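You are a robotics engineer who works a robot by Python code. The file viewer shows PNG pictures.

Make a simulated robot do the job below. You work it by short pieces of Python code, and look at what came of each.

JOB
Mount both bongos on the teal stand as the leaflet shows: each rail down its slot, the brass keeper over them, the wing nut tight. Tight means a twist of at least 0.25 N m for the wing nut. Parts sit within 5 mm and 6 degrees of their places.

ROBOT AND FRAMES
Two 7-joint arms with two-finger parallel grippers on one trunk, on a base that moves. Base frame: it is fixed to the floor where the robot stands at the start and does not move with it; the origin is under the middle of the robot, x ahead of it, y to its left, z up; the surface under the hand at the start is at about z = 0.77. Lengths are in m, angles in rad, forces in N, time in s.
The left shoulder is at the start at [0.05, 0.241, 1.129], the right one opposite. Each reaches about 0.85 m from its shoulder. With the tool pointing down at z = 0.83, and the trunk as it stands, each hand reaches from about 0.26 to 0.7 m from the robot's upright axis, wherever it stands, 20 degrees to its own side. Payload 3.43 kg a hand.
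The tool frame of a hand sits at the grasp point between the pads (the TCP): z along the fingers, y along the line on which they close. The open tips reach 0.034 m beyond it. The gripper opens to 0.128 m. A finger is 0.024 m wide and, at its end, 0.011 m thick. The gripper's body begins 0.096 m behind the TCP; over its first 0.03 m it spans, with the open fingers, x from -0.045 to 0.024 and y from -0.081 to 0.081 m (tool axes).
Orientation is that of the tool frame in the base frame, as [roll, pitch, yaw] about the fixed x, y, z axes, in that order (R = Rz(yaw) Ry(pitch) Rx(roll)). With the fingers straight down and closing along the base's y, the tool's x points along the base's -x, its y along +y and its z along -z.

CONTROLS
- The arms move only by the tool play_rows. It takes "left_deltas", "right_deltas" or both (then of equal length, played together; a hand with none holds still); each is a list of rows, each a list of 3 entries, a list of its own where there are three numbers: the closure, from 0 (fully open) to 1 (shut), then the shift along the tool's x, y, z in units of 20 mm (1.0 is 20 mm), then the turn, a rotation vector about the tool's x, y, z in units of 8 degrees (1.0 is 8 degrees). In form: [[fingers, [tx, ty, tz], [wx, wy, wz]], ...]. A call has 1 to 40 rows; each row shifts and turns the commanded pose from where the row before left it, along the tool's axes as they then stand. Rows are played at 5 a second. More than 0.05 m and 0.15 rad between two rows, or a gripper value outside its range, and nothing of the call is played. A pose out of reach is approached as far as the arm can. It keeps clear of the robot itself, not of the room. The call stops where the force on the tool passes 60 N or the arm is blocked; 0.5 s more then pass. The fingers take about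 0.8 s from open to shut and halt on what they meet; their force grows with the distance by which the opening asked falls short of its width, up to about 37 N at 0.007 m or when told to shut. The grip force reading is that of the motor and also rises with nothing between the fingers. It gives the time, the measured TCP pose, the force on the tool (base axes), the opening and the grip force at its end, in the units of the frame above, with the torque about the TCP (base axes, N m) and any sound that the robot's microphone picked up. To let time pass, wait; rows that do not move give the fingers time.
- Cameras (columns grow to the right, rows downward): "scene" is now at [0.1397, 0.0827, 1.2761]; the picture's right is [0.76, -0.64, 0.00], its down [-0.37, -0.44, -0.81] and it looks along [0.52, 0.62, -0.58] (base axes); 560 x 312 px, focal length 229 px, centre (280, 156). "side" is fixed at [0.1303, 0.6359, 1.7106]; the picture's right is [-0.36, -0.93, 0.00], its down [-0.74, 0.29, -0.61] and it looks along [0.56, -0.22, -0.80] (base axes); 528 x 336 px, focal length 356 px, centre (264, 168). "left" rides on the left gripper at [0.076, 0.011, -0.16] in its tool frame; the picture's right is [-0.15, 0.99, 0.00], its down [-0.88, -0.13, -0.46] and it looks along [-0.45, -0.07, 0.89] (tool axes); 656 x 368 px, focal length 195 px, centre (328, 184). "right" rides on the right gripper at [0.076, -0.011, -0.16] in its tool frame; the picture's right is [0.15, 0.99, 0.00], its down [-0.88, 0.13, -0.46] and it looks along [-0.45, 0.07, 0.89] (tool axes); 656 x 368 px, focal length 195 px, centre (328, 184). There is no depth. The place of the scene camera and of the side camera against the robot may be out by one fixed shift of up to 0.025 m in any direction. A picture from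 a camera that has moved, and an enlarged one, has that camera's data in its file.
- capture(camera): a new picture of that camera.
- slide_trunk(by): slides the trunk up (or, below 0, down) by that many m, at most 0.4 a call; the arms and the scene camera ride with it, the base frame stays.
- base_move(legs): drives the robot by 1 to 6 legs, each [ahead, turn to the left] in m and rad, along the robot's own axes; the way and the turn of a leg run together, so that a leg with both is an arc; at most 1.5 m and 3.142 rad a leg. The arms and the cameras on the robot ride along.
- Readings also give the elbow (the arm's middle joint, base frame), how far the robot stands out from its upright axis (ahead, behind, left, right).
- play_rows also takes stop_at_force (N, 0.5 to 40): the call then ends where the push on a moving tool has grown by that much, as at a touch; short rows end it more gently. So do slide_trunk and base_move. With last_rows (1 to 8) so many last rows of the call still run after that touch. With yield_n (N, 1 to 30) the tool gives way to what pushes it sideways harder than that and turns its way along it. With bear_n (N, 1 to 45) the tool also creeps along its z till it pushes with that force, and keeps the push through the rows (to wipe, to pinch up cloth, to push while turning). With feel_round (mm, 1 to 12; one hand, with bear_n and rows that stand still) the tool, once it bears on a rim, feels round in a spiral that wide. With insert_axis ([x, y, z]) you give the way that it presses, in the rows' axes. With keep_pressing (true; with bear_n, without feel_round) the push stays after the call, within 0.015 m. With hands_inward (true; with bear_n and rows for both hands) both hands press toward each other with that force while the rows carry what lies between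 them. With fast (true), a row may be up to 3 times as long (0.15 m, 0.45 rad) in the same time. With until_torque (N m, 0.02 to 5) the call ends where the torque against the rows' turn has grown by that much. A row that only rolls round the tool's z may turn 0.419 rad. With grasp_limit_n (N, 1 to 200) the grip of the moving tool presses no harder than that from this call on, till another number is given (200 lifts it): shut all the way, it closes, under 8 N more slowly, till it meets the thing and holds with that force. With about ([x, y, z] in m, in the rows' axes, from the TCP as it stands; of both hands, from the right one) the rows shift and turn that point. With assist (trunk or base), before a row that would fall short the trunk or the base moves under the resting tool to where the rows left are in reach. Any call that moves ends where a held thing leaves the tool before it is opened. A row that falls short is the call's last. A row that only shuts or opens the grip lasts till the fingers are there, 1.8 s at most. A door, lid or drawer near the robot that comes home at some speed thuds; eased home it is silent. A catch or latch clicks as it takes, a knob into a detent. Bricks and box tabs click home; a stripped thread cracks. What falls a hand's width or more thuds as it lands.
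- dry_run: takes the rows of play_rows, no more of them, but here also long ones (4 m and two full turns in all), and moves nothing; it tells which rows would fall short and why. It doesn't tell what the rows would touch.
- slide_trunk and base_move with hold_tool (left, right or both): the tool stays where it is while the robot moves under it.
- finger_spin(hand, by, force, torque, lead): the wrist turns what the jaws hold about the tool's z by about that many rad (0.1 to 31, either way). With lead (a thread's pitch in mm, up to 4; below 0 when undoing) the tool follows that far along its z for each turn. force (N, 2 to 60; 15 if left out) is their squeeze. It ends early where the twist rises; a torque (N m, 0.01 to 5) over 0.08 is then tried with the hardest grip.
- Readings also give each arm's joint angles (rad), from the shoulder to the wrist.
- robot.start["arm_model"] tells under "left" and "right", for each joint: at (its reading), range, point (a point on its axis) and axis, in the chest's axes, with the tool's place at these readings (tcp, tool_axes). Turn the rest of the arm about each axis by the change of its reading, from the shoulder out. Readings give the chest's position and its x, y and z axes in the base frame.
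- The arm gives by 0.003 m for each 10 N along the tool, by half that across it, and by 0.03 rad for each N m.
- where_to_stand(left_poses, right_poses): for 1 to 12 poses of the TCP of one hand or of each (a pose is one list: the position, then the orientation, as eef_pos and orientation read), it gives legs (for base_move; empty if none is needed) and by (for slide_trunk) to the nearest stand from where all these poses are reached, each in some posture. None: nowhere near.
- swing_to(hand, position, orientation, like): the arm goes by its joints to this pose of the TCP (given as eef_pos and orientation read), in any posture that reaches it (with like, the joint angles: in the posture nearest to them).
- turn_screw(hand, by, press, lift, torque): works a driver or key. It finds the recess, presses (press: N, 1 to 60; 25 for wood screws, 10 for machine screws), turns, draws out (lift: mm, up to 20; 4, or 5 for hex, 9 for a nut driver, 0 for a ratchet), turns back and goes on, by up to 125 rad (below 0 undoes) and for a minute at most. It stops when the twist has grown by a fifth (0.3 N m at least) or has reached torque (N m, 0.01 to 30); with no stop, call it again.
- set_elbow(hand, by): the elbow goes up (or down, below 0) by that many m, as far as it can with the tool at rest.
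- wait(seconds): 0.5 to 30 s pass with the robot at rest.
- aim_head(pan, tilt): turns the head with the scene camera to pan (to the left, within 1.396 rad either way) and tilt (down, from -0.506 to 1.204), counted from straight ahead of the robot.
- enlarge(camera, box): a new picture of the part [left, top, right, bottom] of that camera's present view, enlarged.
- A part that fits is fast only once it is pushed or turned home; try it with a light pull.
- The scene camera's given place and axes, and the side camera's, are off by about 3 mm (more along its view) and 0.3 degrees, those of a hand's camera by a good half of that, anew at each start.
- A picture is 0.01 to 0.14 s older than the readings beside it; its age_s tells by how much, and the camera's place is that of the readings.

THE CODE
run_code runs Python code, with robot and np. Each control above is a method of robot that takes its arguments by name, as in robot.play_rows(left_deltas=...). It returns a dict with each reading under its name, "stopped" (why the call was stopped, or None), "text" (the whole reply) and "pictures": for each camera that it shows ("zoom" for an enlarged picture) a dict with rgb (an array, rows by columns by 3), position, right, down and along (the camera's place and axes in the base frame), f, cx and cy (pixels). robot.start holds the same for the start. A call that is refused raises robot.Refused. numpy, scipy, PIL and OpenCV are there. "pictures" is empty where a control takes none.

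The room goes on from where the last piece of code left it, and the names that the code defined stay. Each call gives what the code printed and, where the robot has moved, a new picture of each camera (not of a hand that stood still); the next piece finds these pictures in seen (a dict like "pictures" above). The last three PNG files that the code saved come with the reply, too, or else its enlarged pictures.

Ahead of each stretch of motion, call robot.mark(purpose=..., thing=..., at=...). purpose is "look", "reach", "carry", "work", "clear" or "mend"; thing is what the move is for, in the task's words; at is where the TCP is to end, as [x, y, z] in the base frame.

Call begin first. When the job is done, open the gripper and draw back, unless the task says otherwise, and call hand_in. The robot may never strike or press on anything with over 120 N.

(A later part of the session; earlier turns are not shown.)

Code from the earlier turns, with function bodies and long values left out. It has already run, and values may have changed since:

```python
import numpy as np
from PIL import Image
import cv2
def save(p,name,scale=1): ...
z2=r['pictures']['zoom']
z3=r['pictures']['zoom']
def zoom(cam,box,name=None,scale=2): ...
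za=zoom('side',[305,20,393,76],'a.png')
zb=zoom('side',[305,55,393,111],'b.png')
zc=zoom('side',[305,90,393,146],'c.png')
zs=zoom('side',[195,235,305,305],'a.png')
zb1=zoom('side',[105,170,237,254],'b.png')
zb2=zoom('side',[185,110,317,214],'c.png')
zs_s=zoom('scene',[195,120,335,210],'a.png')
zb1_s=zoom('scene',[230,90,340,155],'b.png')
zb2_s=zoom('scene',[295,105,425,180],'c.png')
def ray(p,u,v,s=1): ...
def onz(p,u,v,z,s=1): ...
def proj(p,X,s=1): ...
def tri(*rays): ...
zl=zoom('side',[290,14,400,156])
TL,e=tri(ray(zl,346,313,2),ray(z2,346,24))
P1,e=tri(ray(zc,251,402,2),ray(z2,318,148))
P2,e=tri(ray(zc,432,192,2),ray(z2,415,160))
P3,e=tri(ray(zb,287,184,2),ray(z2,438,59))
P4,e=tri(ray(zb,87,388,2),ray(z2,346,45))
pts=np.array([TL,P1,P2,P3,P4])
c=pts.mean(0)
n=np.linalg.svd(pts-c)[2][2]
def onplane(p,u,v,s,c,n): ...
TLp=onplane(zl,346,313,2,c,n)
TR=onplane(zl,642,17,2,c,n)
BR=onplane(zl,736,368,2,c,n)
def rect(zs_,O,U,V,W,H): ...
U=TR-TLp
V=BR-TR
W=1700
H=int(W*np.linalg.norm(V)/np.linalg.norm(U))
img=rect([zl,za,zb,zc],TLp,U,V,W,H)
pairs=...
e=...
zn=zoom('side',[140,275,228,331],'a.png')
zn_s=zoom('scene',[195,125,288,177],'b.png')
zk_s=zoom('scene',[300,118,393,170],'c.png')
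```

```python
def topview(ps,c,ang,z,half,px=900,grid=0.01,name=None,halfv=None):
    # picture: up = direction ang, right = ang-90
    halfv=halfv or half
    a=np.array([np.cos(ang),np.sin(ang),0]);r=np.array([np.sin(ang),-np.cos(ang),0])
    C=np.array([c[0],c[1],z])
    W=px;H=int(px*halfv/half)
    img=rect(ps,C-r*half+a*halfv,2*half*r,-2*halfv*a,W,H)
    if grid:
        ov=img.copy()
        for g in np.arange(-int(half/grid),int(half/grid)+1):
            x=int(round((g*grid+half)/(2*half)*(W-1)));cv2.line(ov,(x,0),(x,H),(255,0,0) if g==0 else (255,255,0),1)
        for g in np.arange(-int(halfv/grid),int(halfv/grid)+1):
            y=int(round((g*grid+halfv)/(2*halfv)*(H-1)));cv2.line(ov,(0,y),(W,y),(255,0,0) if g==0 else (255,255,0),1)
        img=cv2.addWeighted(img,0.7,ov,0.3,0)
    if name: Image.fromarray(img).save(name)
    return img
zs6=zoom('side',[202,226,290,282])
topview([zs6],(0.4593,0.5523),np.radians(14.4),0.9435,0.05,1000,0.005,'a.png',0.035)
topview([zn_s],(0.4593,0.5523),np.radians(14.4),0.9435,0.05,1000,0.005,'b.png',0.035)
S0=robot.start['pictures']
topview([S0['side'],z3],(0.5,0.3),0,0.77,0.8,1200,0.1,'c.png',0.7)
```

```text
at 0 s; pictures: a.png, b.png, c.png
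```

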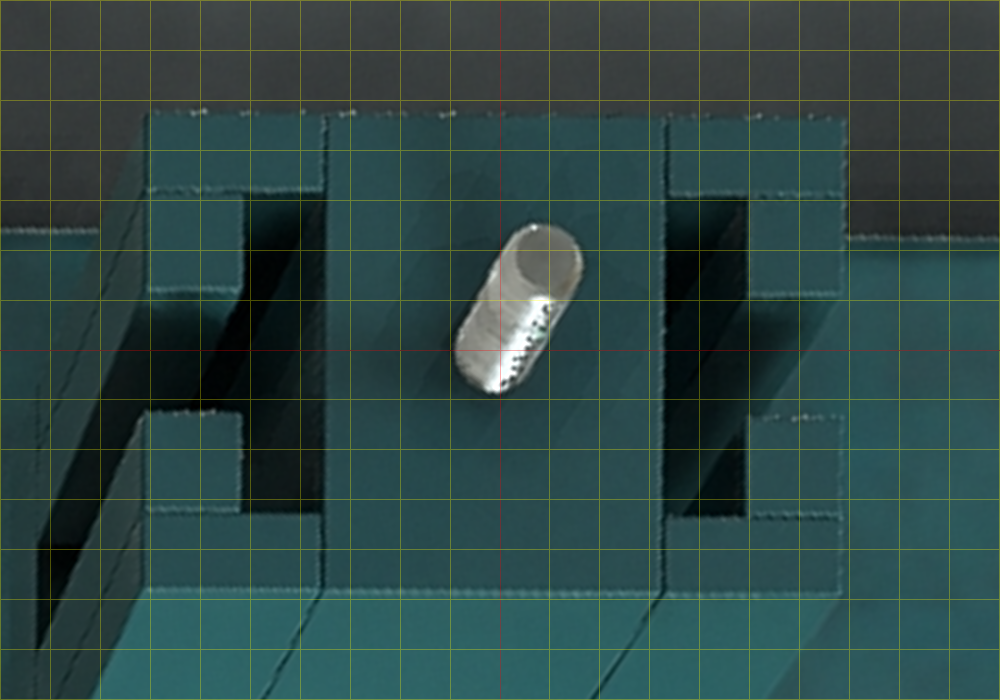

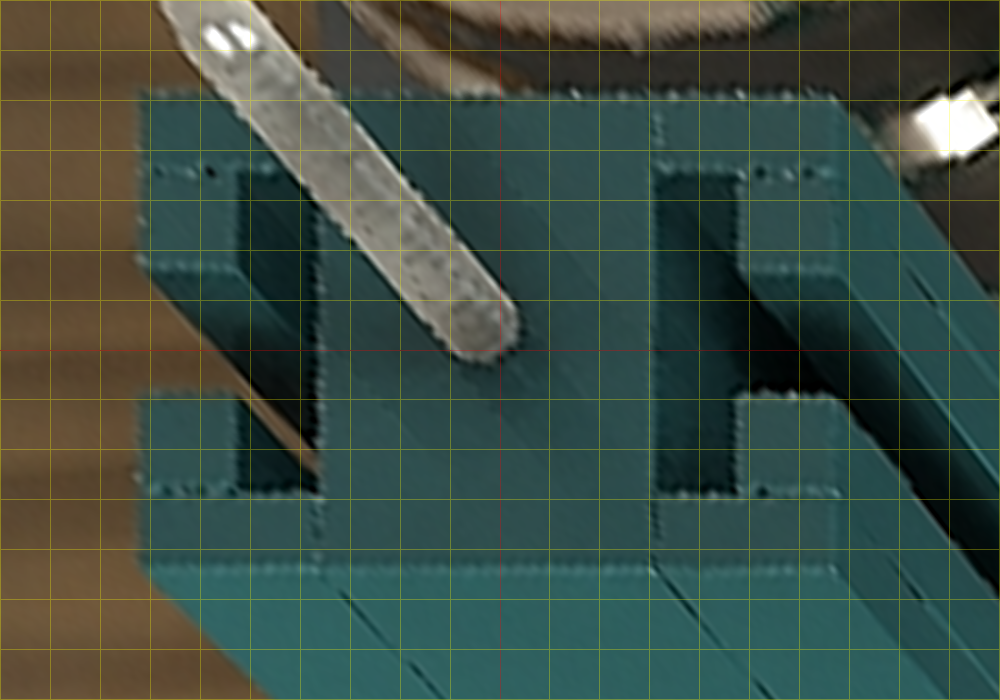

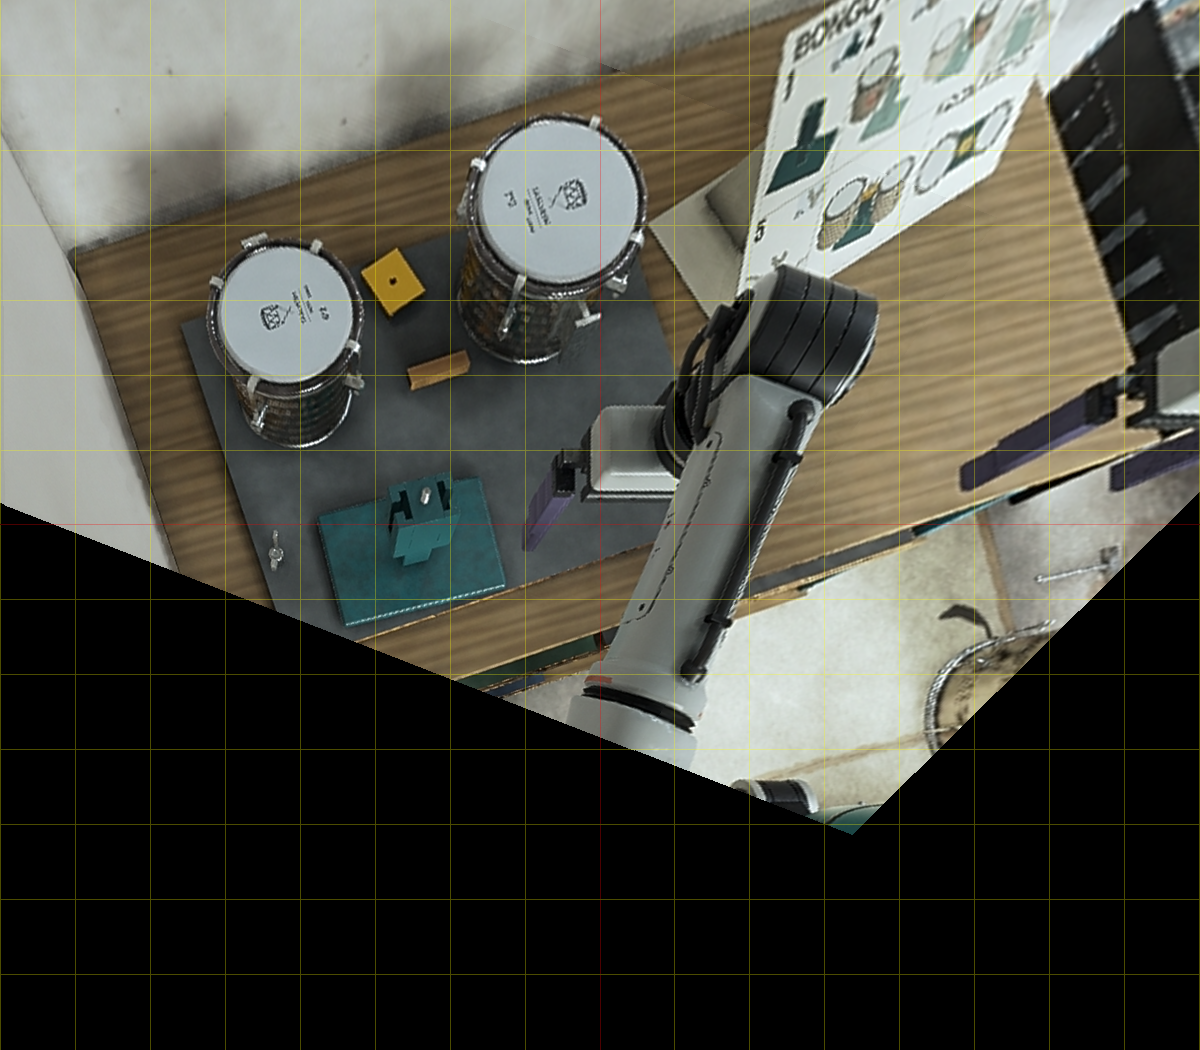

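```python
pairs={'nut top centre':((504,359),(439,309)),'wing near':((508,425),(374,273)),'wing far':((474,240),(484,236))}
for k,(a,b) in pairs.items():
    X,e=tri(ray(zn,*a,2),ray(zn_s,*b,2)); print(k,X,np.round(e,4))
for k,(a,b) in {'mat BL':((91,417),None)}.items(): pass
print('mat BR',tri(ray(z3,424,106),ray(zb2_s,992,441,2)))
zr=zoom('side',[230,140,318,196])
topview([zr],(0.70,0.368),np.radians(20.4),0.904,0.05,1000,0.005,'a.png',0.04)
topview([zk_s],(0.70,0.368),np.radians(20.4),0.904,0.05,1000,0.005,'b.png',0.04)
topview([S0['scene'],S0['right'],S0['left']][::-1][1:2],(0.2,0.0),0,0.0,1.2,1000,0.1,None)
i1=topview([S0['left']],(0.1,0.0),0,0.0,1.2,800,0.1,None,1.0)
i2=topview([S0['right']],(0.1,0.0),0,0.0,1.2,800,0.1,None,1.0)
Image.fromarray(np.hstack([i1,i2])).save('c.png')
```

```text
nut top centre [0.4503 0.7288 0.8047] [0.0008 0.0008]
wing near [0.4306 0.7287 0.826 ] [0.0014 0.0014]
wing far [0.4682 0.727  0.825 ] [0.0004 0.0004]
mat BR (array([0.6273, 0.2375, 0.9419]), [0.04007867218714767, 0.04007867218714781])
at 0 s; pictures: a.png, b.png, c.png
```

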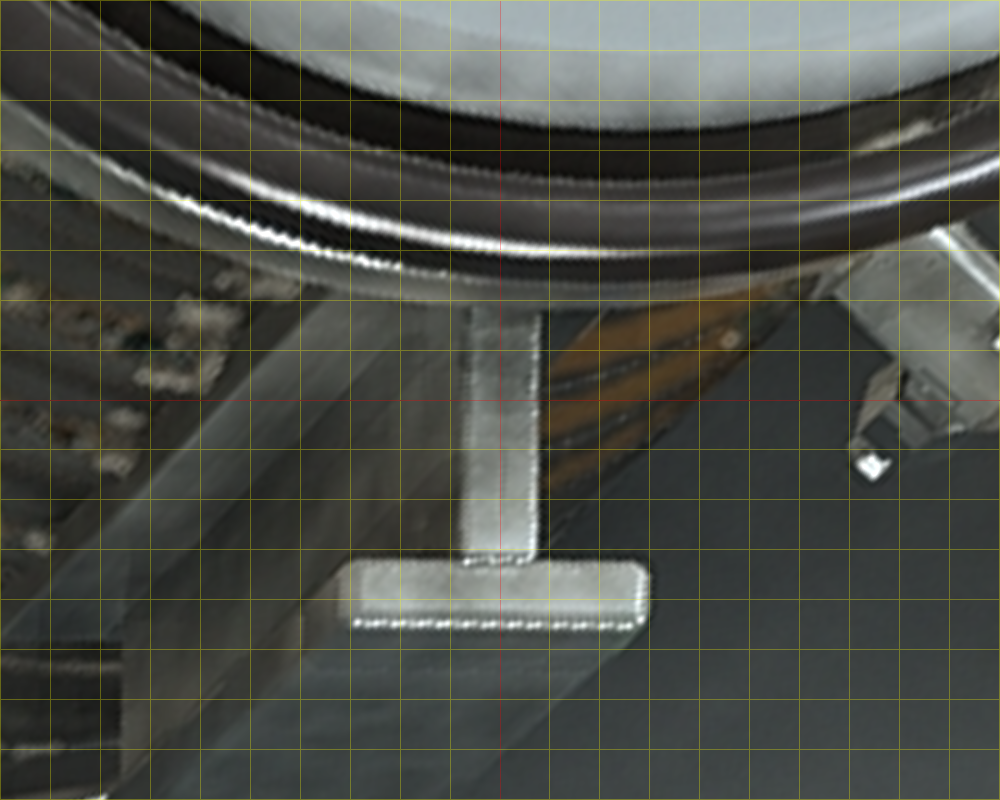

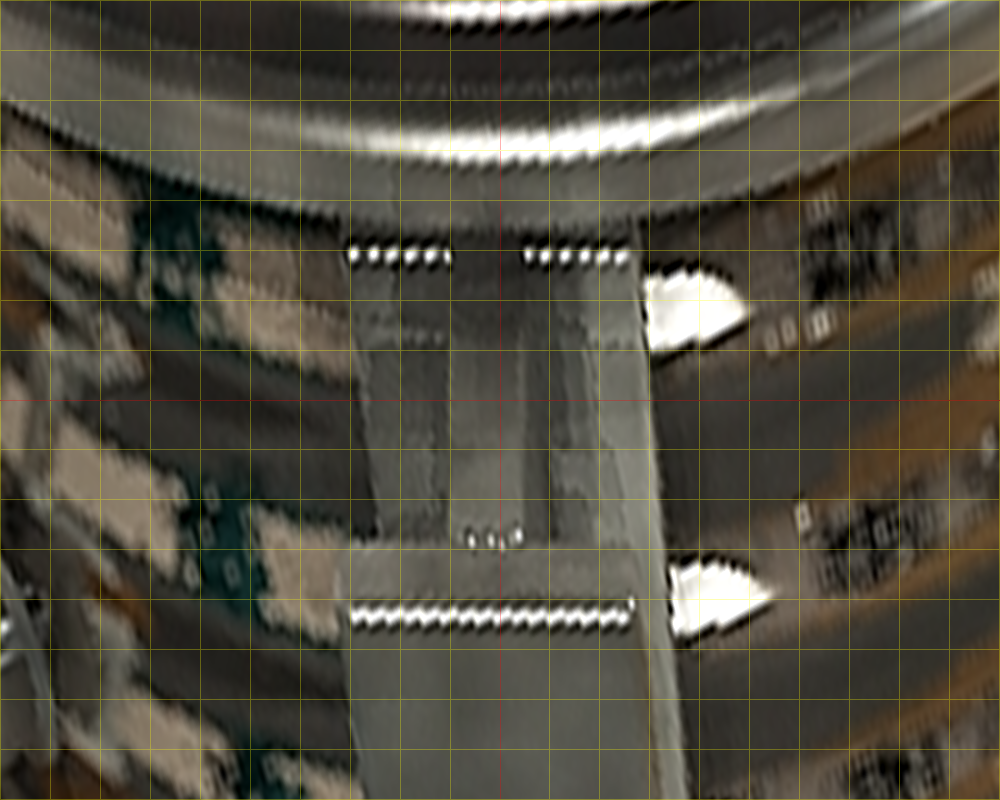

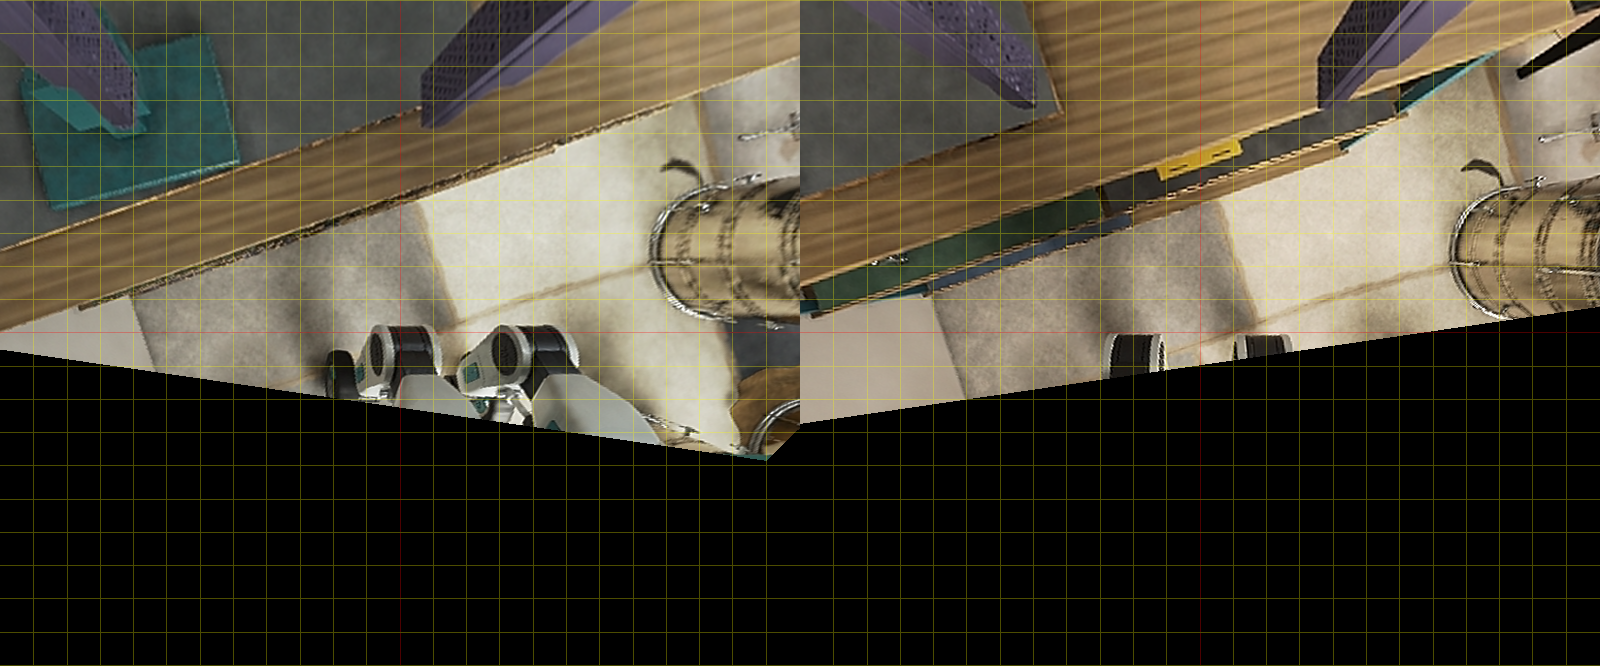

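```python
from scipy.spatial.transform import Rotation as Ro
from scipy.optimize import least_squares
AM=robot.start['arm_model']
def rotm(a,t):
    a=np.asarray(a,float);a=a/np.linalg.norm(a);K=np.array([[0,-a[2],a[1]],[a[2],0,-a[0]],[-a[1],a[0],0]])
    return np.eye(3)+np.sin(t)*K+(1-np.cos(t))*K@K
def Rz(t): return rotm([0,0,1],t)
MOD={}
for h in ('left','right'):
    m=AM[h];ax=np.array(m['axis']);ax/=np.linalg.norm(ax,axis=1)[:,None]
    K=np.array([[[0,-a[2],a[1]],[a[2],0,-a[0]],[-a[1],a[0],0]] for a in ax])
    T=np.array(m['tool_axes']).T;u_,_,v_=np.linalg.svd(T)
    MOD[h]=dict(at=np.array(m['at']),rng=np.array(m['range']),pt=np.array(m['point']),ax=ax,K=K,K2=K@K,tcp=np.array(m['tcp']),R=u_@v_)
def fk(h,q):
    m=MOD[h];R=np.eye(3);t=np.zeros(3);P=[];A=[]
    for i in range(7):
        P.append(R@m['pt'][i]+t);A.append(R@m['ax'][i])
        d=q[i]-m['at'][i];Ri=np.eye(3)+np.sin(d)*m['K'][i]+(1-np.cos(d))*m['K2'][i]
        t=t+R@(m['pt'][i]-Ri@m['pt'][i]);R=R@Ri
    return R@m['tcp']+t,R@m['R'],np.array(P),np.array(A)
for h in MOD:
    for q4 in (0.035,0.3,0.6,1.0):
        q=np.zeros(7);q[3]=q4;p,R,P,A=fk(h,q);print(h,q4,np.linalg.norm(P[5]-P[1]))
    p,R,P,A=fk(h,np.zeros(7));print(p,R,P,A,sep='\n')
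import inspect
print([a for a in dir(robot) if not a.startswith('_')])
TA=np.radians(18.0)
def T2B(u,v,z=0): return Rz(TA)@np.array([u,v,z])
def B2T(p): return Rz(-TA)@np.array([p[0],p[1],p[2] if len(p)>2 else 0])
```

```text
left 0.035 0.6106624021718593
left 0.3 0.6091723901002406
left 0.6 0.5946103492020322
left 1.0 0.5545282488495833
[ 0.05    0.2412 -0.8461]
[[-1.      0.0002  0.0001]
 [ 0.0002  1.      0.0001]
 [-0.0001  0.0001 -1.    ]]
[[ 0.05    0.1767  0.    ]
 [ 0.05    0.2411  0.    ]
 [ 0.05    0.2411 -0.093 ]
 [ 0.07    0.2412 -0.3101]
 [ 0.05    0.2411 -0.4061]
 [ 0.05    0.2412 -0.6101]
 [ 0.0501  0.2412 -0.6651]]
[[ 0.     -1.      0.    ]
 [ 1.      0.      0.    ]
 [-0.0001 -0.      1.    ]
 [-0.0001 -1.     -0.0001]
 [-0.     -0.      1.    ]
 [-0.0001 -1.     -0.0001]
 [-0.0001 -0.0001  1.    ]]
right 0.035 0.6105940051575295
right 0.3 0.6091099112672486
right 0.6 0.5945558324053344
right 1.0 0.5544861214480481
[ 0.0501 -0.2412 -0.846 ]
[[-1.      0.0001  0.0002]
 [ 0.0001  1.     -0.0001]
 [-0.0002 -0.0001 -1.    ]]
[[ 0.05   -0.1768  0.    ]
 [ 0.05   -0.2412  0.    ]
 [ 0.05   -0.2411 -0.093 ]
 [ 0.07   -0.2412 -0.31  ]
 [ 0.05   -0.2412 -0.4059]
 [ 0.05   -0.2412 -0.61  ]
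 [ 0.05   -0.2412 -0.665 ]]
[[ 0.     -1.      0.    ]
 [-1.      0.      0.0001]
 [-0.0001 -0.0001 -1.    ]
 [-0.     -1.      0.0002]
 [ 0.     -0.0001 -1.    ]
 [ 0.     -1.      0.0001]
 [ 0.0002 -0.0001 -1.    ]]
['Refused', 'start']
at 0 s; pictures: none, as the robot has not moved
```

```python
R0=np.diag([-1.,1,-1]);RNG=MOD['left']['rng']
def Ry(t): return rotm([0,1,0],t)
def Rx(t): return rotm([1,0,0],t)
_q4=np.linspace(0.14,2.513,400);_d=np.array([np.linalg.norm(np.array([0.02,0,-0.31])+Ry(-q)@np.array([-0.02,0,-0.30])) for q in _q4])
SW=np.radians(np.arange(-180,180,5.))
def ik_all(h,p,R,sw=SW):
    # chest frame; returns Q (n,7), elbows (n,3), margin (n), swivel
    s=1 if h=='left' else -1
    S=np.array([0.05,s*0.2412,0]);W=p-0.236*R[:,2];d=np.linalg.norm(W-S)
    if d>_d[0] or d<_d[-1]: return None
    q4=np.interp(d,_d[::-1],_q4[::-1]);R4=Ry(-q4)
    e=np.array([0.02,0,-0.31]);w=e+R4@np.array([-0.02,0,-0.30])
    a=w/np.linalg.norm(w);b=e-a*(e@a);b/=np.linalg.norm(b);F=np.stack([a,b,np.cross(a,b)],1)
    A=(W-S)/d;dn=np.array([0,0,-1.]);dn=dn-A*(dn@A);dn/=np.linalg.norm(dn);out=s*np.cross(A,dn)
    B=np.cos(sw)[:,None]*dn+np.sin(sw)[:,None]*out
    G=np.stack([np.tile(A,(len(sw),1)),B,np.cross(A,B)],2);U=G@F.T
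    E=S+U@e
    eu=Ro.from_matrix(U).as_euler('YXZ')
    Wm=np.transpose(U@R4,(0,2,1))@R@R0.T
    ew=Ro.from_matrix(Wm).as_euler('ZYZ')
    wrap=lambda x:(x+np.pi)%(2*np.pi)-np.pi
    Qs=[]
    for alt in (0,1):
        a1,a2,a3=(eu[:,0],eu[:,1],eu[:,2]) if not alt else (eu[:,0]+np.pi,np.pi-eu[:,1],eu[:,2]+np.pi)
        q1=(-a1+2.2)%(2*np.pi)-2.2;q2=(s*a2+2)%(2*np.pi)-2;q3=wrap(s*a3)
        for alt2 in (0,1):
            b1,b2,b3=(ew[:,0],ew[:,1],ew[:,2]) if not alt2 else (ew[:,0]+np.pi,-ew[:,1],ew[:,2]+np.pi)
            Qs.append(np.stack([q1,q2,q3,np.full(len(sw),q4),wrap(s*b1),-b2,wrap(s*b3)],1))
    Q=np.array(Qs);mg=np.minimum(Q-RNG[:,0],RNG[:,1]-Q).min(2)
    return Q,E,mg,W,d
import warnings;warnings.filterwarnings('ignore')
for h in ('left','right'):
    q=MOD[h]['at'];p,R,P,A=fk(h,q);Q,E,mg,W,d=ik_all(h,p,R)
    i=np.unravel_index(np.abs(Q-q).sum(2).argmin(),mg.shape);print(h,i,np.degrees(SW[i[1]]),Q[i],q,E[i[1]],P[3])
    for br in range(4): print(br,np.degrees(SW[mg[br]>0]).round())
r=robot.where_to_stand(left_poses=[[0.80,0.51,0.93,3.1416,0,3.1416]],right_poses=[[0.83,0.30,0.93,3.1416,0,3.1416]]);print(r['text'])
```

```text
left (np.int64(2), np.int64(57)) 105.00000000000001 [-0.1775  2.0939  0.4546  1.7317  2.1228 -1.705   0.3681] [-0.1602  2.1127  0.4212  1.7315  2.1389 -1.6867  0.3564] [0.0964 0.5054 0.1567] [0.0946 0.5025 0.1619]
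0 [-160. -155. -150. -145. -140. -135. -130. -125. -120.  -85.   85.   90.
   95.]
1 [-170. -165. -160. -155. -150. -145. -140. -135. -130. -125. -120.  -85.
   85.   90.   95.]
2 [ 85.  90.  95. 100. 105. 110. 115. 120. 125. 130. 135. 140.]
3 [ 85.  90.  95. 100. 105. 110. 115. 120. 125. 130.]
right (np.int64(0), np.int64(52)) 80.0 [ 1.7833  0.1007 -1.209   1.3475  1.7062 -1.9858  1.3143] [ 1.7612  0.0921 -1.1765  1.3476  1.678  -2.0101  1.3174] [ 0.3518 -0.2538  0.0724] [ 0.3533 -0.2513  0.0663]
0 [ 80.  85.  90.  95. 100. 105. 110. 115. 120. 125. 130. 135. 140. 145.
 150. 155. 160.]
1 [ 80.  85.  90.  95. 100. 105. 110. 115. 120. 125. 130. 135. 140. 145.
 150. 155. 160. 165. 170.]
2 []
3 []
legs: None
by: None
at 0 s; pictures: scene, side
```

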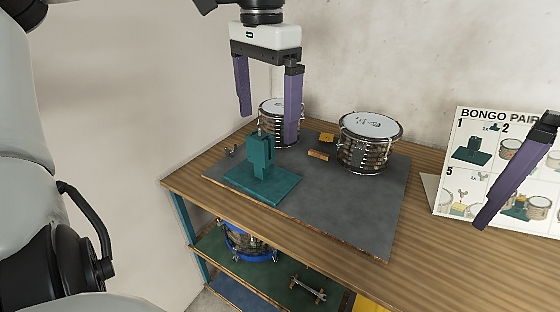

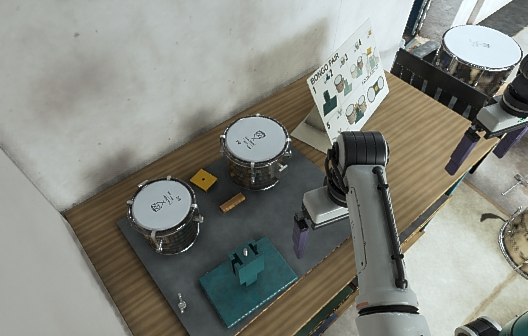

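```python
def hand_pose(c,az,rad,zt,alpha,beta,width,cam_out=True):
    # fingertips press on a cylinder about c at azimuth az; alpha: fingers lean along +tangent; beta: lean inward
    n=np.array([np.cos(az),np.sin(az),0]);t=np.array([-np.sin(az),np.cos(az),0]);up=np.array([0,0,1.])
    z0=-up*np.cos(alpha)+t*np.sin(alpha)
    y=np.cross(z0,n)
    z=z0*np.cos(beta)-n*np.sin(beta);x=np.cross(y,z)
    off=width/2*np.cos(alpha)
    tip=np.array([c[0],c[1],zt])+n*np.sqrt(rad**2-off**2)+x*0.012
    R=np.stack([x,y,z],1)
    if not cam_out: R=R@Rz(np.pi)
    return tip-0.034*z,R
def pose6(p,R): return list(map(float,p))+list(map(float,Ro.from_matrix(R).as_euler('xyz')))
def run_legs(b,legs):
    x,y,h=b
    for a,t in legs:
        if abs(t)<1e-6: x+=a*np.cos(h);y+=a*np.sin(h)
        else: x+=a/t*(np.sin(h+t)-np.sin(h));y+=-a/t*(np.cos(h+t)-np.cos(h))
        h+=t
    return np.array([x,y,h])
cL=np.array([0.7956,0.4038]);cS=np.array([0.674,0.706])
for al in (10,20,30,40,50):
    az=np.radians(110.4)
    L=hand_pose(cL,az,0.088,0.875,-np.radians(al),np.radians(15),0.06)
    Rr=hand_pose(cL,az+np.pi,0.088,0.875,np.radians(al),np.radians(15),0.06)
    r=robot.where_to_stand(left_poses=[pose6(*L)],right_poses=[pose6(*Rr)])
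    if r['legs'] is not None:
        b=run_legs((0,0,0),r['legs']);print(al,r['legs'],r['by'],B2T(b)[:2],np.degrees(b[2])-18)
    else: print(al,None)
```

```text
10 None
20 None
30 None
40 [[0.0, 1.25], [0.2372, 0.0], [0.0, -0.988]] 0.0 [0.1407 0.191 ] -2.9885057675724305
50 [[0.0, 1.25], [0.2372, 0.0], [0.0, -0.988]] -0.1 [0.1407 0.191 ] -2.9885057675724305
at 0 s; pictures: scene, side
```

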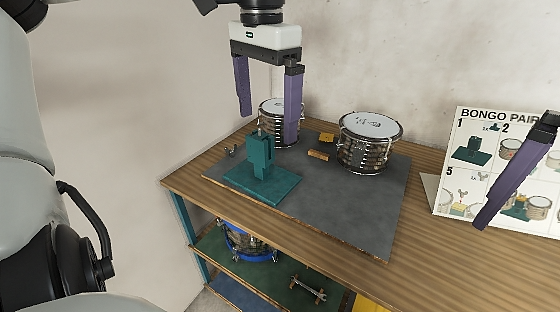

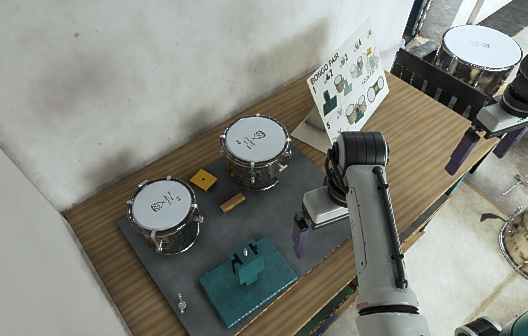

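```python
ST=np.array([0.4593,0.5525]);SA=np.radians(14.1);ZT=0.9435;ZM=0.779
eV=np.array([-np.sin(SA),np.cos(SA)]);eU=np.array([np.cos(SA),np.sin(SA)])
BG={'L':dict(c0=cL,a0=np.radians(200.4),c1=ST+eV*0.1412,a1=SA+np.radians(270),rad=0.087,hoop=0.100),
    'S':dict(c0=cS,a0=np.radians(20.5),c1=ST-eV*0.128,a1=SA+np.radians(90),rad=0.074,hoop=0.087)}
def to_chest(b,zc,p,R):
    Rb=Rz(b[2]);return Rb.T@(p-np.array([b[0],b[1],zc])),Rb.T@R
def from_chest(b,zc,p): return p@Rz(b[2]).T+np.array([b[0],b[1],zc])
nV=T2B(0,1,0);nU=T2B(1,0,0)
def seg_pts(a,b,n=6): return a[...,None,:]+(b-a)[...,None,:]*np.linspace(0,1,n)[:,None]
def arm_score(h,b,zc,p,R,detail=False):
    pc,Rc=to_chest(b,zc,p,R);o=ik_all(h,pc,Rc)
    if o is None: return (-1,None) if detail else -1
    Q,E,mg,W,d=o
    mg=mg[[0,2]].max(0)
    Ew=from_chest(b,zc,E);Ww=from_chest(b,zc,W)
    wall=0.70-0.07-Ew@nV
    s=1 if h=='left' else -1
    fp=seg_pts(E,np.tile(W,(len(E),1)))
    tor=np.linalg.norm(np.maximum(np.abs(fp[...,:2])-np.array([0.13,0.15]),0),axis=-1).min(1)-0.06
    tab=np.where(Ew@nU>0.36,Ew[:,2]-0.07-0.97,1)
    ok=(SW>np.radians(-20))&(SW<np.radians(140))
    sc=np.where(ok,np.minimum.reduce([mg/4,wall,tor,tab+0.04,np.full(len(E),(0.61-d)*2.5)]),-1)
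    wv=0.70-0.065-Ww@nV
    cam=p+R@np.array([0.10,0,-0.16]);wv=min(wv,0.70-0.02-cam@nV)
    sc=np.minimum(sc,wv)
    if detail: return sc.max(),dict(sw=np.degrees(SW[sc>max(0,sc.max()*0.4)]).round(),d=d,W=B2T(Ww),E=B2T(Ew[sc.argmax()]),q=Q[[0,2]][:,sc.argmax()])
    return sc.max()
def grasp(k,c,a,dz,psi,al,be,w=0.06,al2=None):
    g=BG[k];al2=al if al2 is None else al2
    return (hand_pose(c,a+psi,g['rad'],0.875+dz,-al,be,w),hand_pose(c,a+psi+np.pi,g['rad'],0.875+dz,al2,be,w))
def bpose(u,v,hd): p=T2B(u,v);return np.array([p[0],p[1],np.radians(hd+18)])
def stage_score(k,stage,b,zc,psi,al,be,al2=None):
    g=BG[k];c,a=(g['c0'],g['a0']) if stage==0 else (g['c1'],g['a1'])
    s=1
    for dz in ((0,0.1) if stage==0 else (0.0385,0.125)):
        L,R_=grasp(k,c,a,dz,psi,al,be,al2=al2)
        s=min(s,arm_score('left',b,zc,*L))
        if s<0: return s
        s=min(s,arm_score('right',b,zc,*R_))
        if s<0: return s
    return s
import time;t0=time.time()
res={}
for k,psis in (('L',(-135,-112,-100,-90,-75)),('S',(45,68,80,90,105))):
    out=[]
    for psi in psis:
        for al in (25,35,45,55):
            for v in (0.0,0.1,0.2):
                best=[]
                for stage in (0,1):
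                    best.append(max((round(stage_score(k,stage,bpose(0.16,v,hd),1.20,np.radians(psi),np.radians(al),np.radians(15)),3),hd) for hd in ((-15,0,15,30) if stage==0 else (15,30,45,60,75))))
                out.append((min(best[0][0],best[1][0]),psi,al,v,best))
    out.sort(key=lambda x:-x[0]);res[k]=out
    print(k,time.time()-t0)
    for o in out[:14]: print(o[0],o[1:4],[(float(a),b) for a,b in o[4]])
```

```text
L 3.444404125213623
0.12 (-112, 55, 0.1) [(0.13, 0), (0.12, 60)]
0.12 (-100, 55, 0.0) [(0.12, 0), (0.125, 60)]
0.117 (-100, 45, 0.0) [(0.117, 0), (0.126, 60)]
0.109 (-90, 45, 0.1) [(0.139, 0), (0.109, 45)]
0.106 (-100, 35, 0.1) [(0.128, 0), (0.106, 60)]
0.104 (-100, 35, 0.0) [(0.104, 0), (0.123, 60)]
0.103 (-100, 45, 0.1) [(0.142, 0), (0.103, 60)]
0.098 (-100, 55, 0.1) [(0.123, 0), (0.098, 60)]
0.098 (-90, 45, 0.0) [(0.126, 0), (0.098, 60)]
0.095 (-90, 55, 0.1) [(0.135, 15), (0.095, 45)]
0.092 (-112, 55, 0.0) [(0.092, 0), (0.156, 60)]
0.092 (-90, 55, 0.0) [(0.144, 15), (0.092, 60)]
0.091 (-112, 45, 0.1) [(0.091, 0), (0.113, 60)]
0.087 (-90, 35, 0.1) [(0.141, 0), (0.087, 45)]
S 5.581182479858398
-0.006 (105, 35, 0.2) [(0.027, 15), (-0.006, 15)]
-0.007 (90, 25, 0.1) [(-0.007, 0), (0.097, 15)]
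-0.007 (90, 25, 0.2) [(-0.007, 0), (0.053, 15)]
-0.007 (90, 35, 0.0) [(-0.007, -15), (0.099, 30)]
-0.007 (90, 35, 0.1) [(-0.007, 0), (0.076, 15)]
-0.007 (90, 35, 0.2) [(-0.007, 15), (0.018, 15)]
-0.007 (90, 45, 0.0) [(-0.007, 0), (0.081, 15)]
-0.007 (90, 45, 0.1) [(-0.007, 15), (0.044, 15)]
-0.008 (90, 55, 0.0) [(-0.008, 0), (0.061, 15)]
-0.008 (90, 55, 0.1) [(-0.008, 15), (0.014, 15)]
-0.008 (105, 55, 0.1) [(0.033, 30), (-0.008, 15)]
-0.013 (90, 45, 0.2) [(-0.007, 15), (-0.013, 15)]
-0.017 (80, 25, 0.1) [(-0.017, -15), (0.09, 15)]
-0.017 (80, 25, 0.2) [(-0.017, 0), (0.064, 15)]
at 0 s; pictures: none, as the robot has not moved
```

```python
for v in (0.1,0.3,0.45):
  for u in (0.70,0.76,0.80,0.84,0.88):
    p=T2B(u,v,0.93)
    r=robot.where_to_stand(left_poses=[pose6(p,Rz(TA)@R0)])
    if r['legs'] is not None:
        b=run_legs((0,0,0),r['legs']);print(u,v,r['by'],B2T(b)[:2],round(np.degrees(b[2])-18))
    else: print(u,v,None)
zk1=zoom('left',[90,0,300,118],'a.png')
zk2=zoom('right',[250,0,440,107],'b.png')
zk3=zoom('side',[410,260,528,336],'c.png')
```

```text
0.7 0.1 0.0 [ 0.1427 -0.0464] -18
0.76 0.1 0.0 [ 0.1427 -0.0464] -33
0.8 0.1 0.0 [ 0.1427 -0.0464] -33
0.84 0.1 0.0 [ 0.1427 -0.0464] -48
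0.88 0.1 0.0 [ 0.1427 -0.0464] -48
0.7 0.3 0.0 [0.0946 0.0481] -18
0.76 0.3 0.0 [ 0.1427 -0.0464] -33
0.8 0.3 0.0 [0.1407 0.191 ] -33
0.84 0.3 0.0 [0.1407 0.191 ] -48
0.88 0.3 0.0 [0.1407 0.191 ] -78
0.7 0.45 0.0 [0.1177 0.1195] -18
0.76 0.45 0.0 [0.1177 0.1195] -33
0.8 0.45 0.0 [0.1407 0.191 ] -33
0.84 0.45 0.0 [0.1407 0.191 ] -48
0.88 0.45 0.0 [0.1407 0.191 ] -48
at 0 s; pictures: scene, side, a.png, b.png, c.png
```

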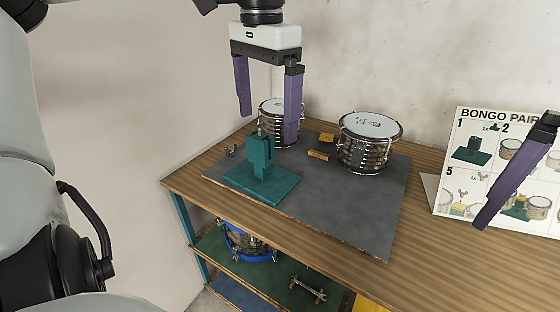

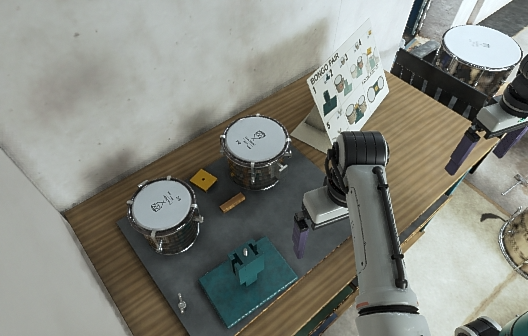

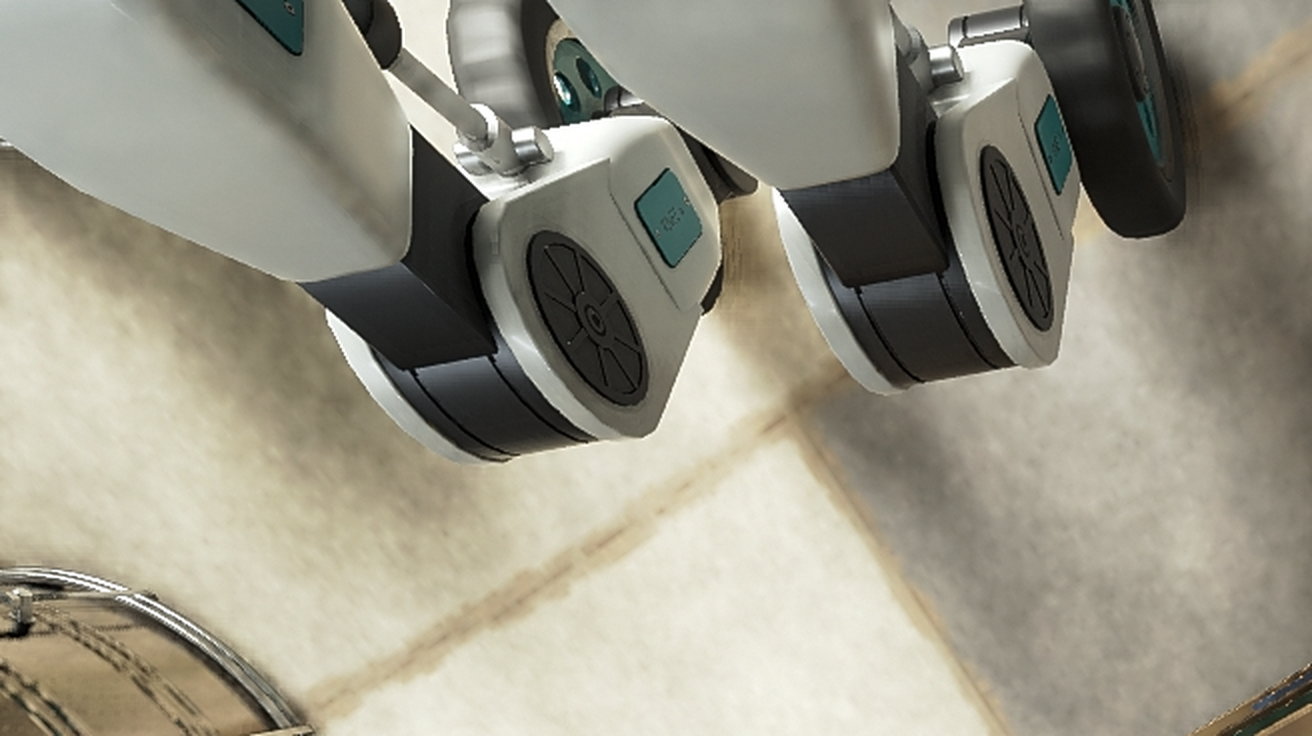

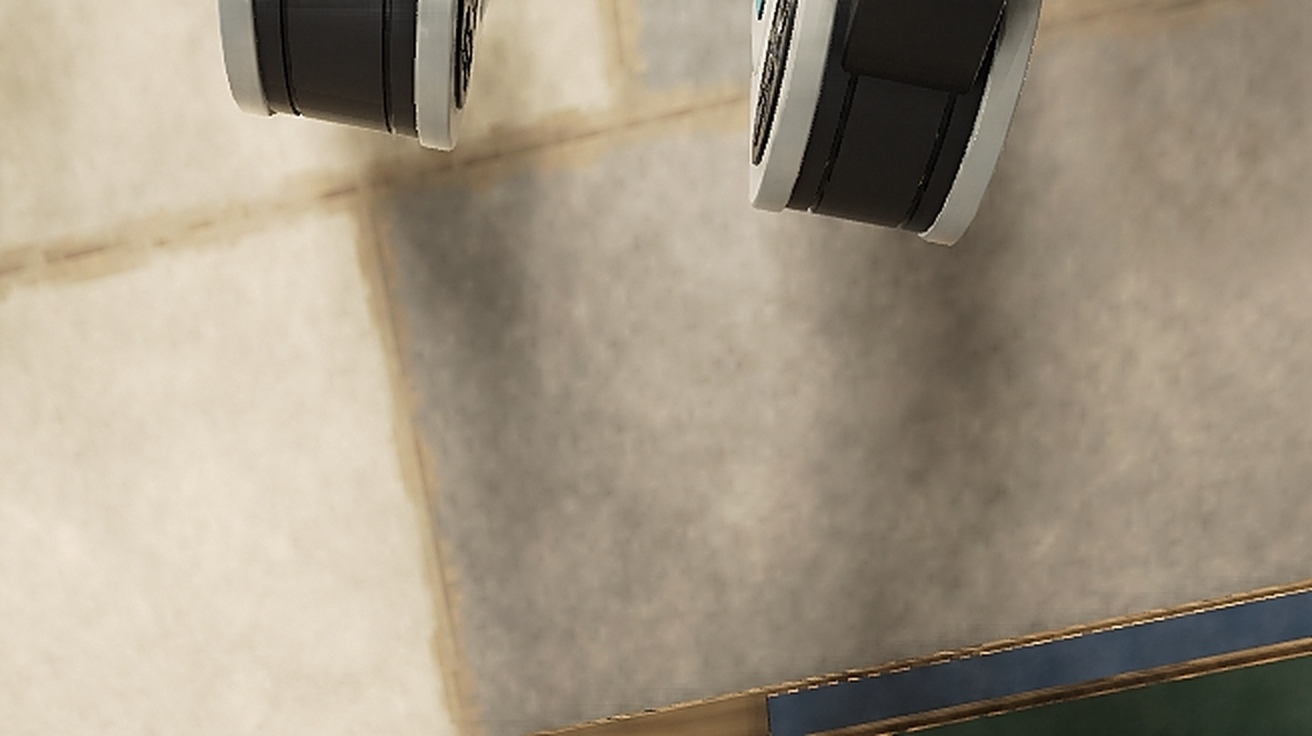

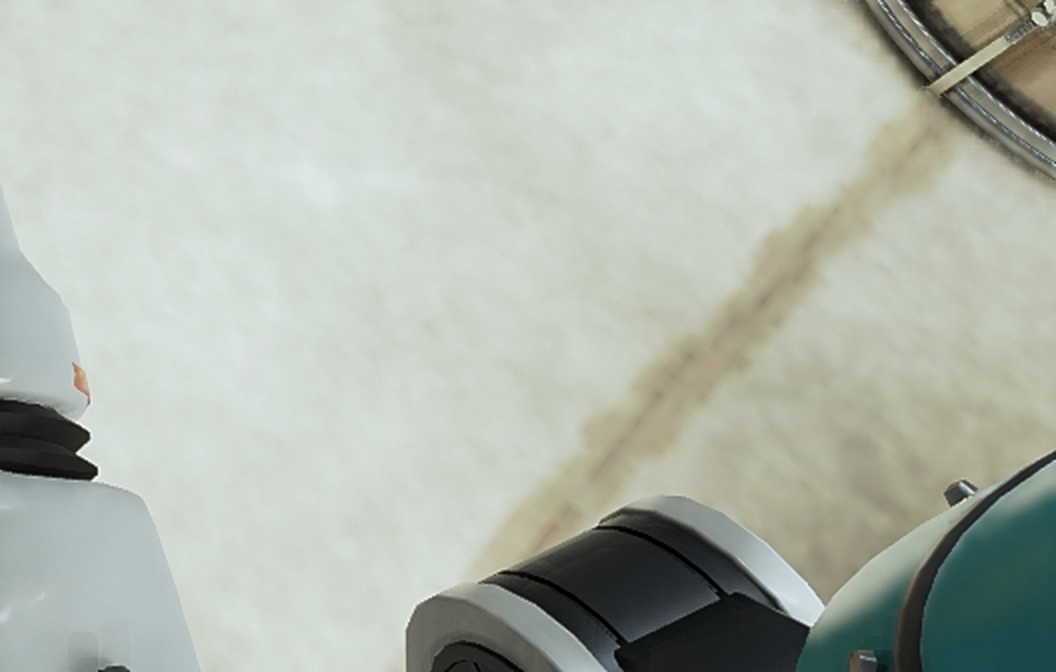

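```python
print('L knee outer',tri(ray(zk1,1052,366,2),ray(zk2,948,244,2)))
print('L knee inner',tri(ray(zk1,885,393,2),ray(zk2,757,209,2)))
print('R knee inner',tri(ray(zk1,640,437,2),ray(zk2,448,150,2)))
print('R knee outer',tri(ray(zk1,478,463,2),ray(zk2,245,112,2)))
zh1=zoom('right',[485,110,656,230],'a.png')
zh2=zoom('left',[335,65,505,195],'b.png')
zh3=zoom('scene',[150,160,420,312],'c.png')
```

```text
L knee outer (array([0.1816, 0.1823, 0.3908]), [0.00032562914015621733, 0.00032562914015623327])
L knee inner (array([0.1823, 0.0806, 0.3981]), [0.0012707342668769564, 0.00127073426687695])
R knee inner (array([ 0.1818, -0.0774,  0.3962]), [0.0006879533881086245, 0.0006879533881086772])
R knee outer (array([ 0.1824, -0.1773,  0.4037]), [0.0015380879807217636, 0.001538087980721808])
at 0 s; pictures: a.png, b.png, c.png
```

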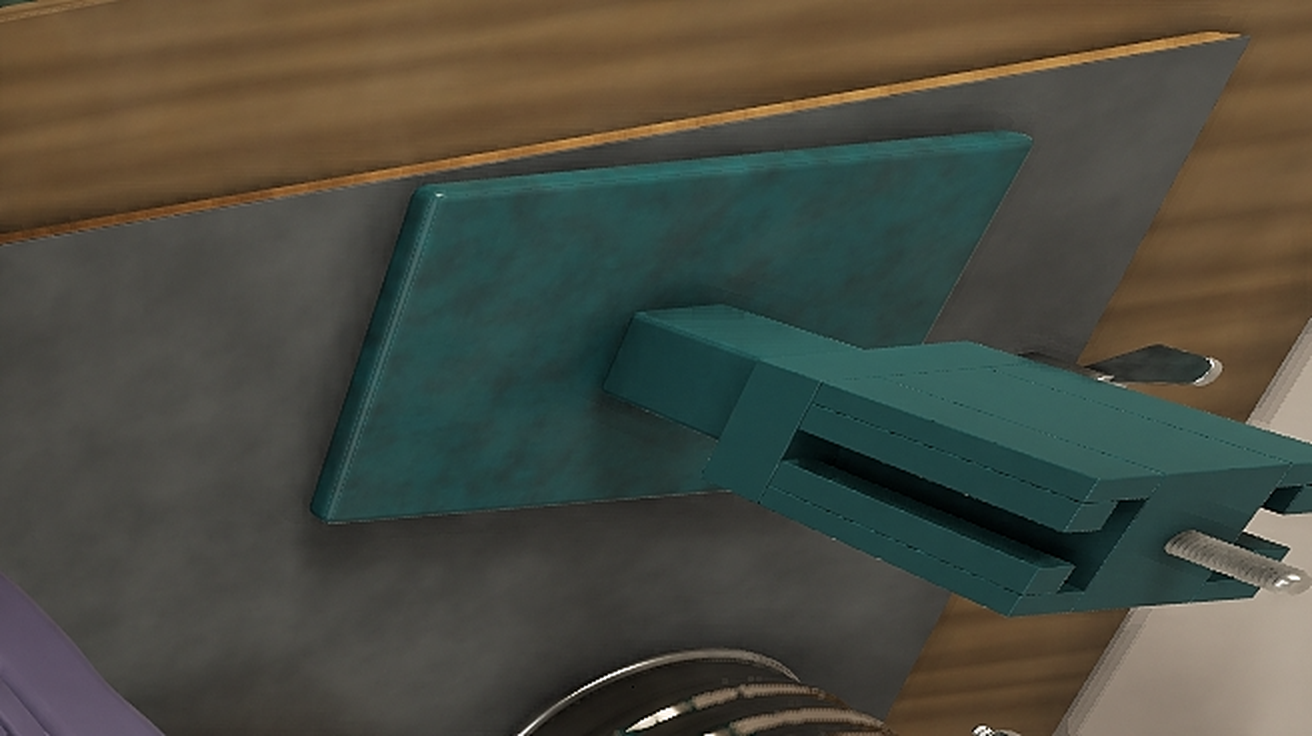

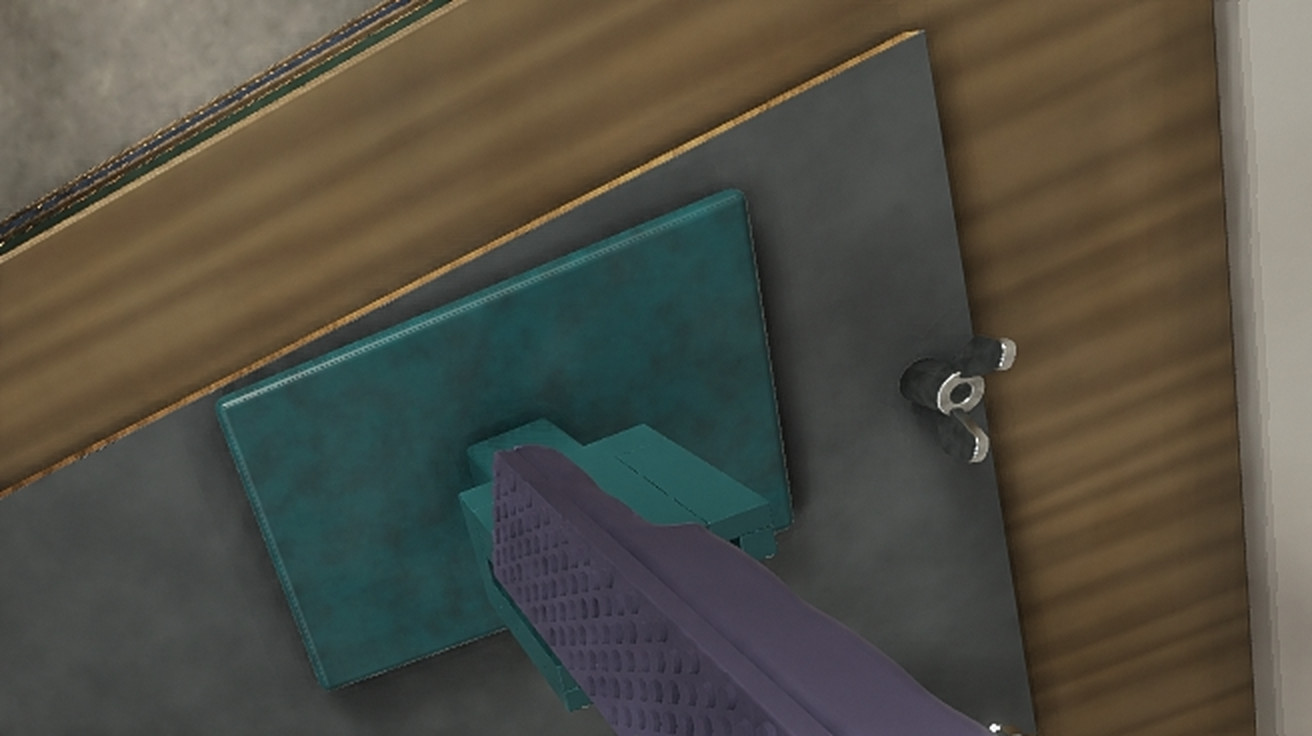

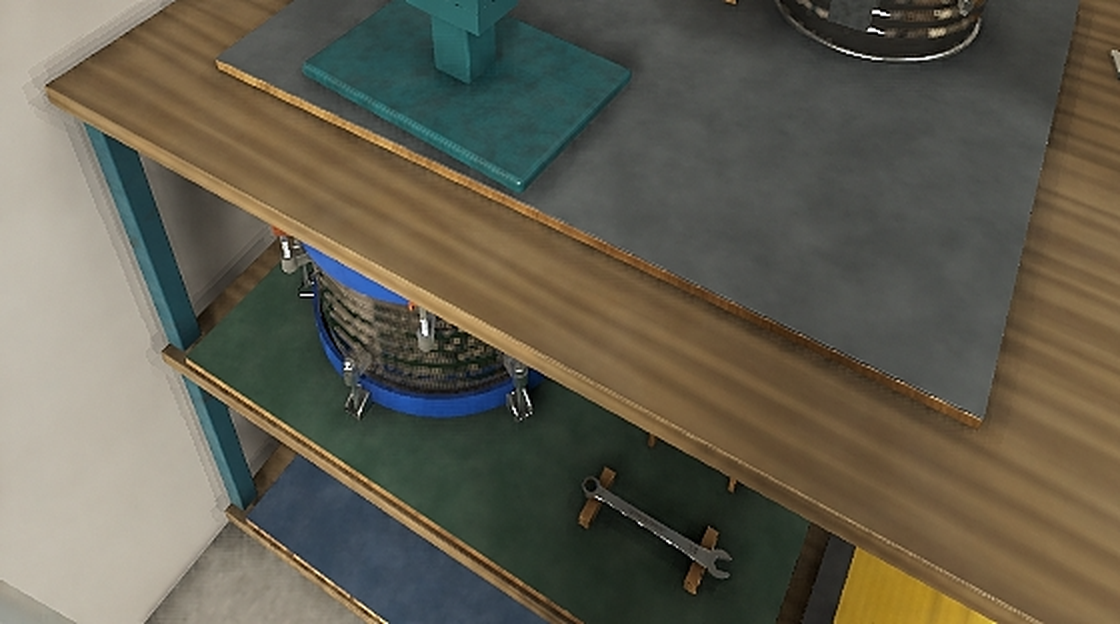

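```python
H={'mat FL':((1247,38),(925,33)),'base FR':((428,192),(222,405)),'base FL':((1030,140),(743,197)),'base BR':((328,518),(328,684)),
'block bot FL':((968,342),(644,425)),'block bot FR':((757,358),(459,493)),'wing near':((1214,370),(1008,353))}
for k,(a,b) in H.items(): print(k,*tri(ray(zh1,*a,2),ray(zh2,*b,2)))
print('top FR (right cam + scene)',*tri(ray(zh1,1097,481,2),ray(zs_s,556,157,2)))
print('top FR (right cam + side)',*tri(ray(zh1,1097,481,2),ray(zs,664,181,2)))
print('nut top (left cam + side)',*tri(ray(zh2,960,392,2),ray(zn,504,359,2)))
print('nut top (left cam + scene)',*tri(ray(zh2,960,392,2),ray(zn_s,439,309,2)))
for nm,(u,v),z in (('table FL',(48,87),0.77),('mat FL',(217,64),0.779),('mat FR',(984,418),0.779),('edge',(1010,618),0.77)):
    print(nm,B2T(onz(zh3,u,v,z,2)),onz(zh3,u,v,z,2))
```

```text
mat FL [0.3227 0.7279 0.7779] [0.00104047634716518, 0.0010404763471652837]
base FR [0.4212 0.4487 0.7862] [0.000228799228503783, 0.0002287992285038005]
base FL [0.3689 0.6593 0.7906] [0.0003926078257226742, 0.00039260782572266044]
base BR [0.562  0.4845 0.7897] [0.0009586961804357848, 0.0009586961804357079]
block bot FL [0.4342 0.5989 0.8558] [0.0005785214736424299, 0.0005785214736424354]
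block bot FR [0.4509 0.5313 0.8546] [0.00046630380478744247, 0.00046630380478753387]
wing near [0.4363 0.7498 0.8246] [0.0007875676134913689, 0.0007875676134915129]
top FR (right cam + scene) [0.4478 0.5137 0.9501] [0.004764517189588117, 0.004764517189588048]
top FR (right cam + side) [0.4449 0.5146 0.9529] [0.00456676202087024, 0.004566762020870502]
nut top (left cam + side) [0.4419 0.726  0.8348] [0.0028625724491740663, 0.0028625724491741166]
nut top (left cam + scene) [0.4656 0.7647 0.7795] [0.0025629939084581698, 0.0025629939084581893]
table FL [0.4311 0.6701 0.77  ] [0.2029 0.7705 0.77  ]
mat FL [0.5163 0.5668 0.779 ] [0.3159 0.6986 0.779 ]
mat FR [ 0.5291 -0.0239  0.779 ] [0.5106 0.1408 0.779 ]
edge [ 0.4375 -0.0554  0.77  ] [0.4332 0.0825 0.77  ]
at 0 s; pictures: none, as the robot has not moved
```

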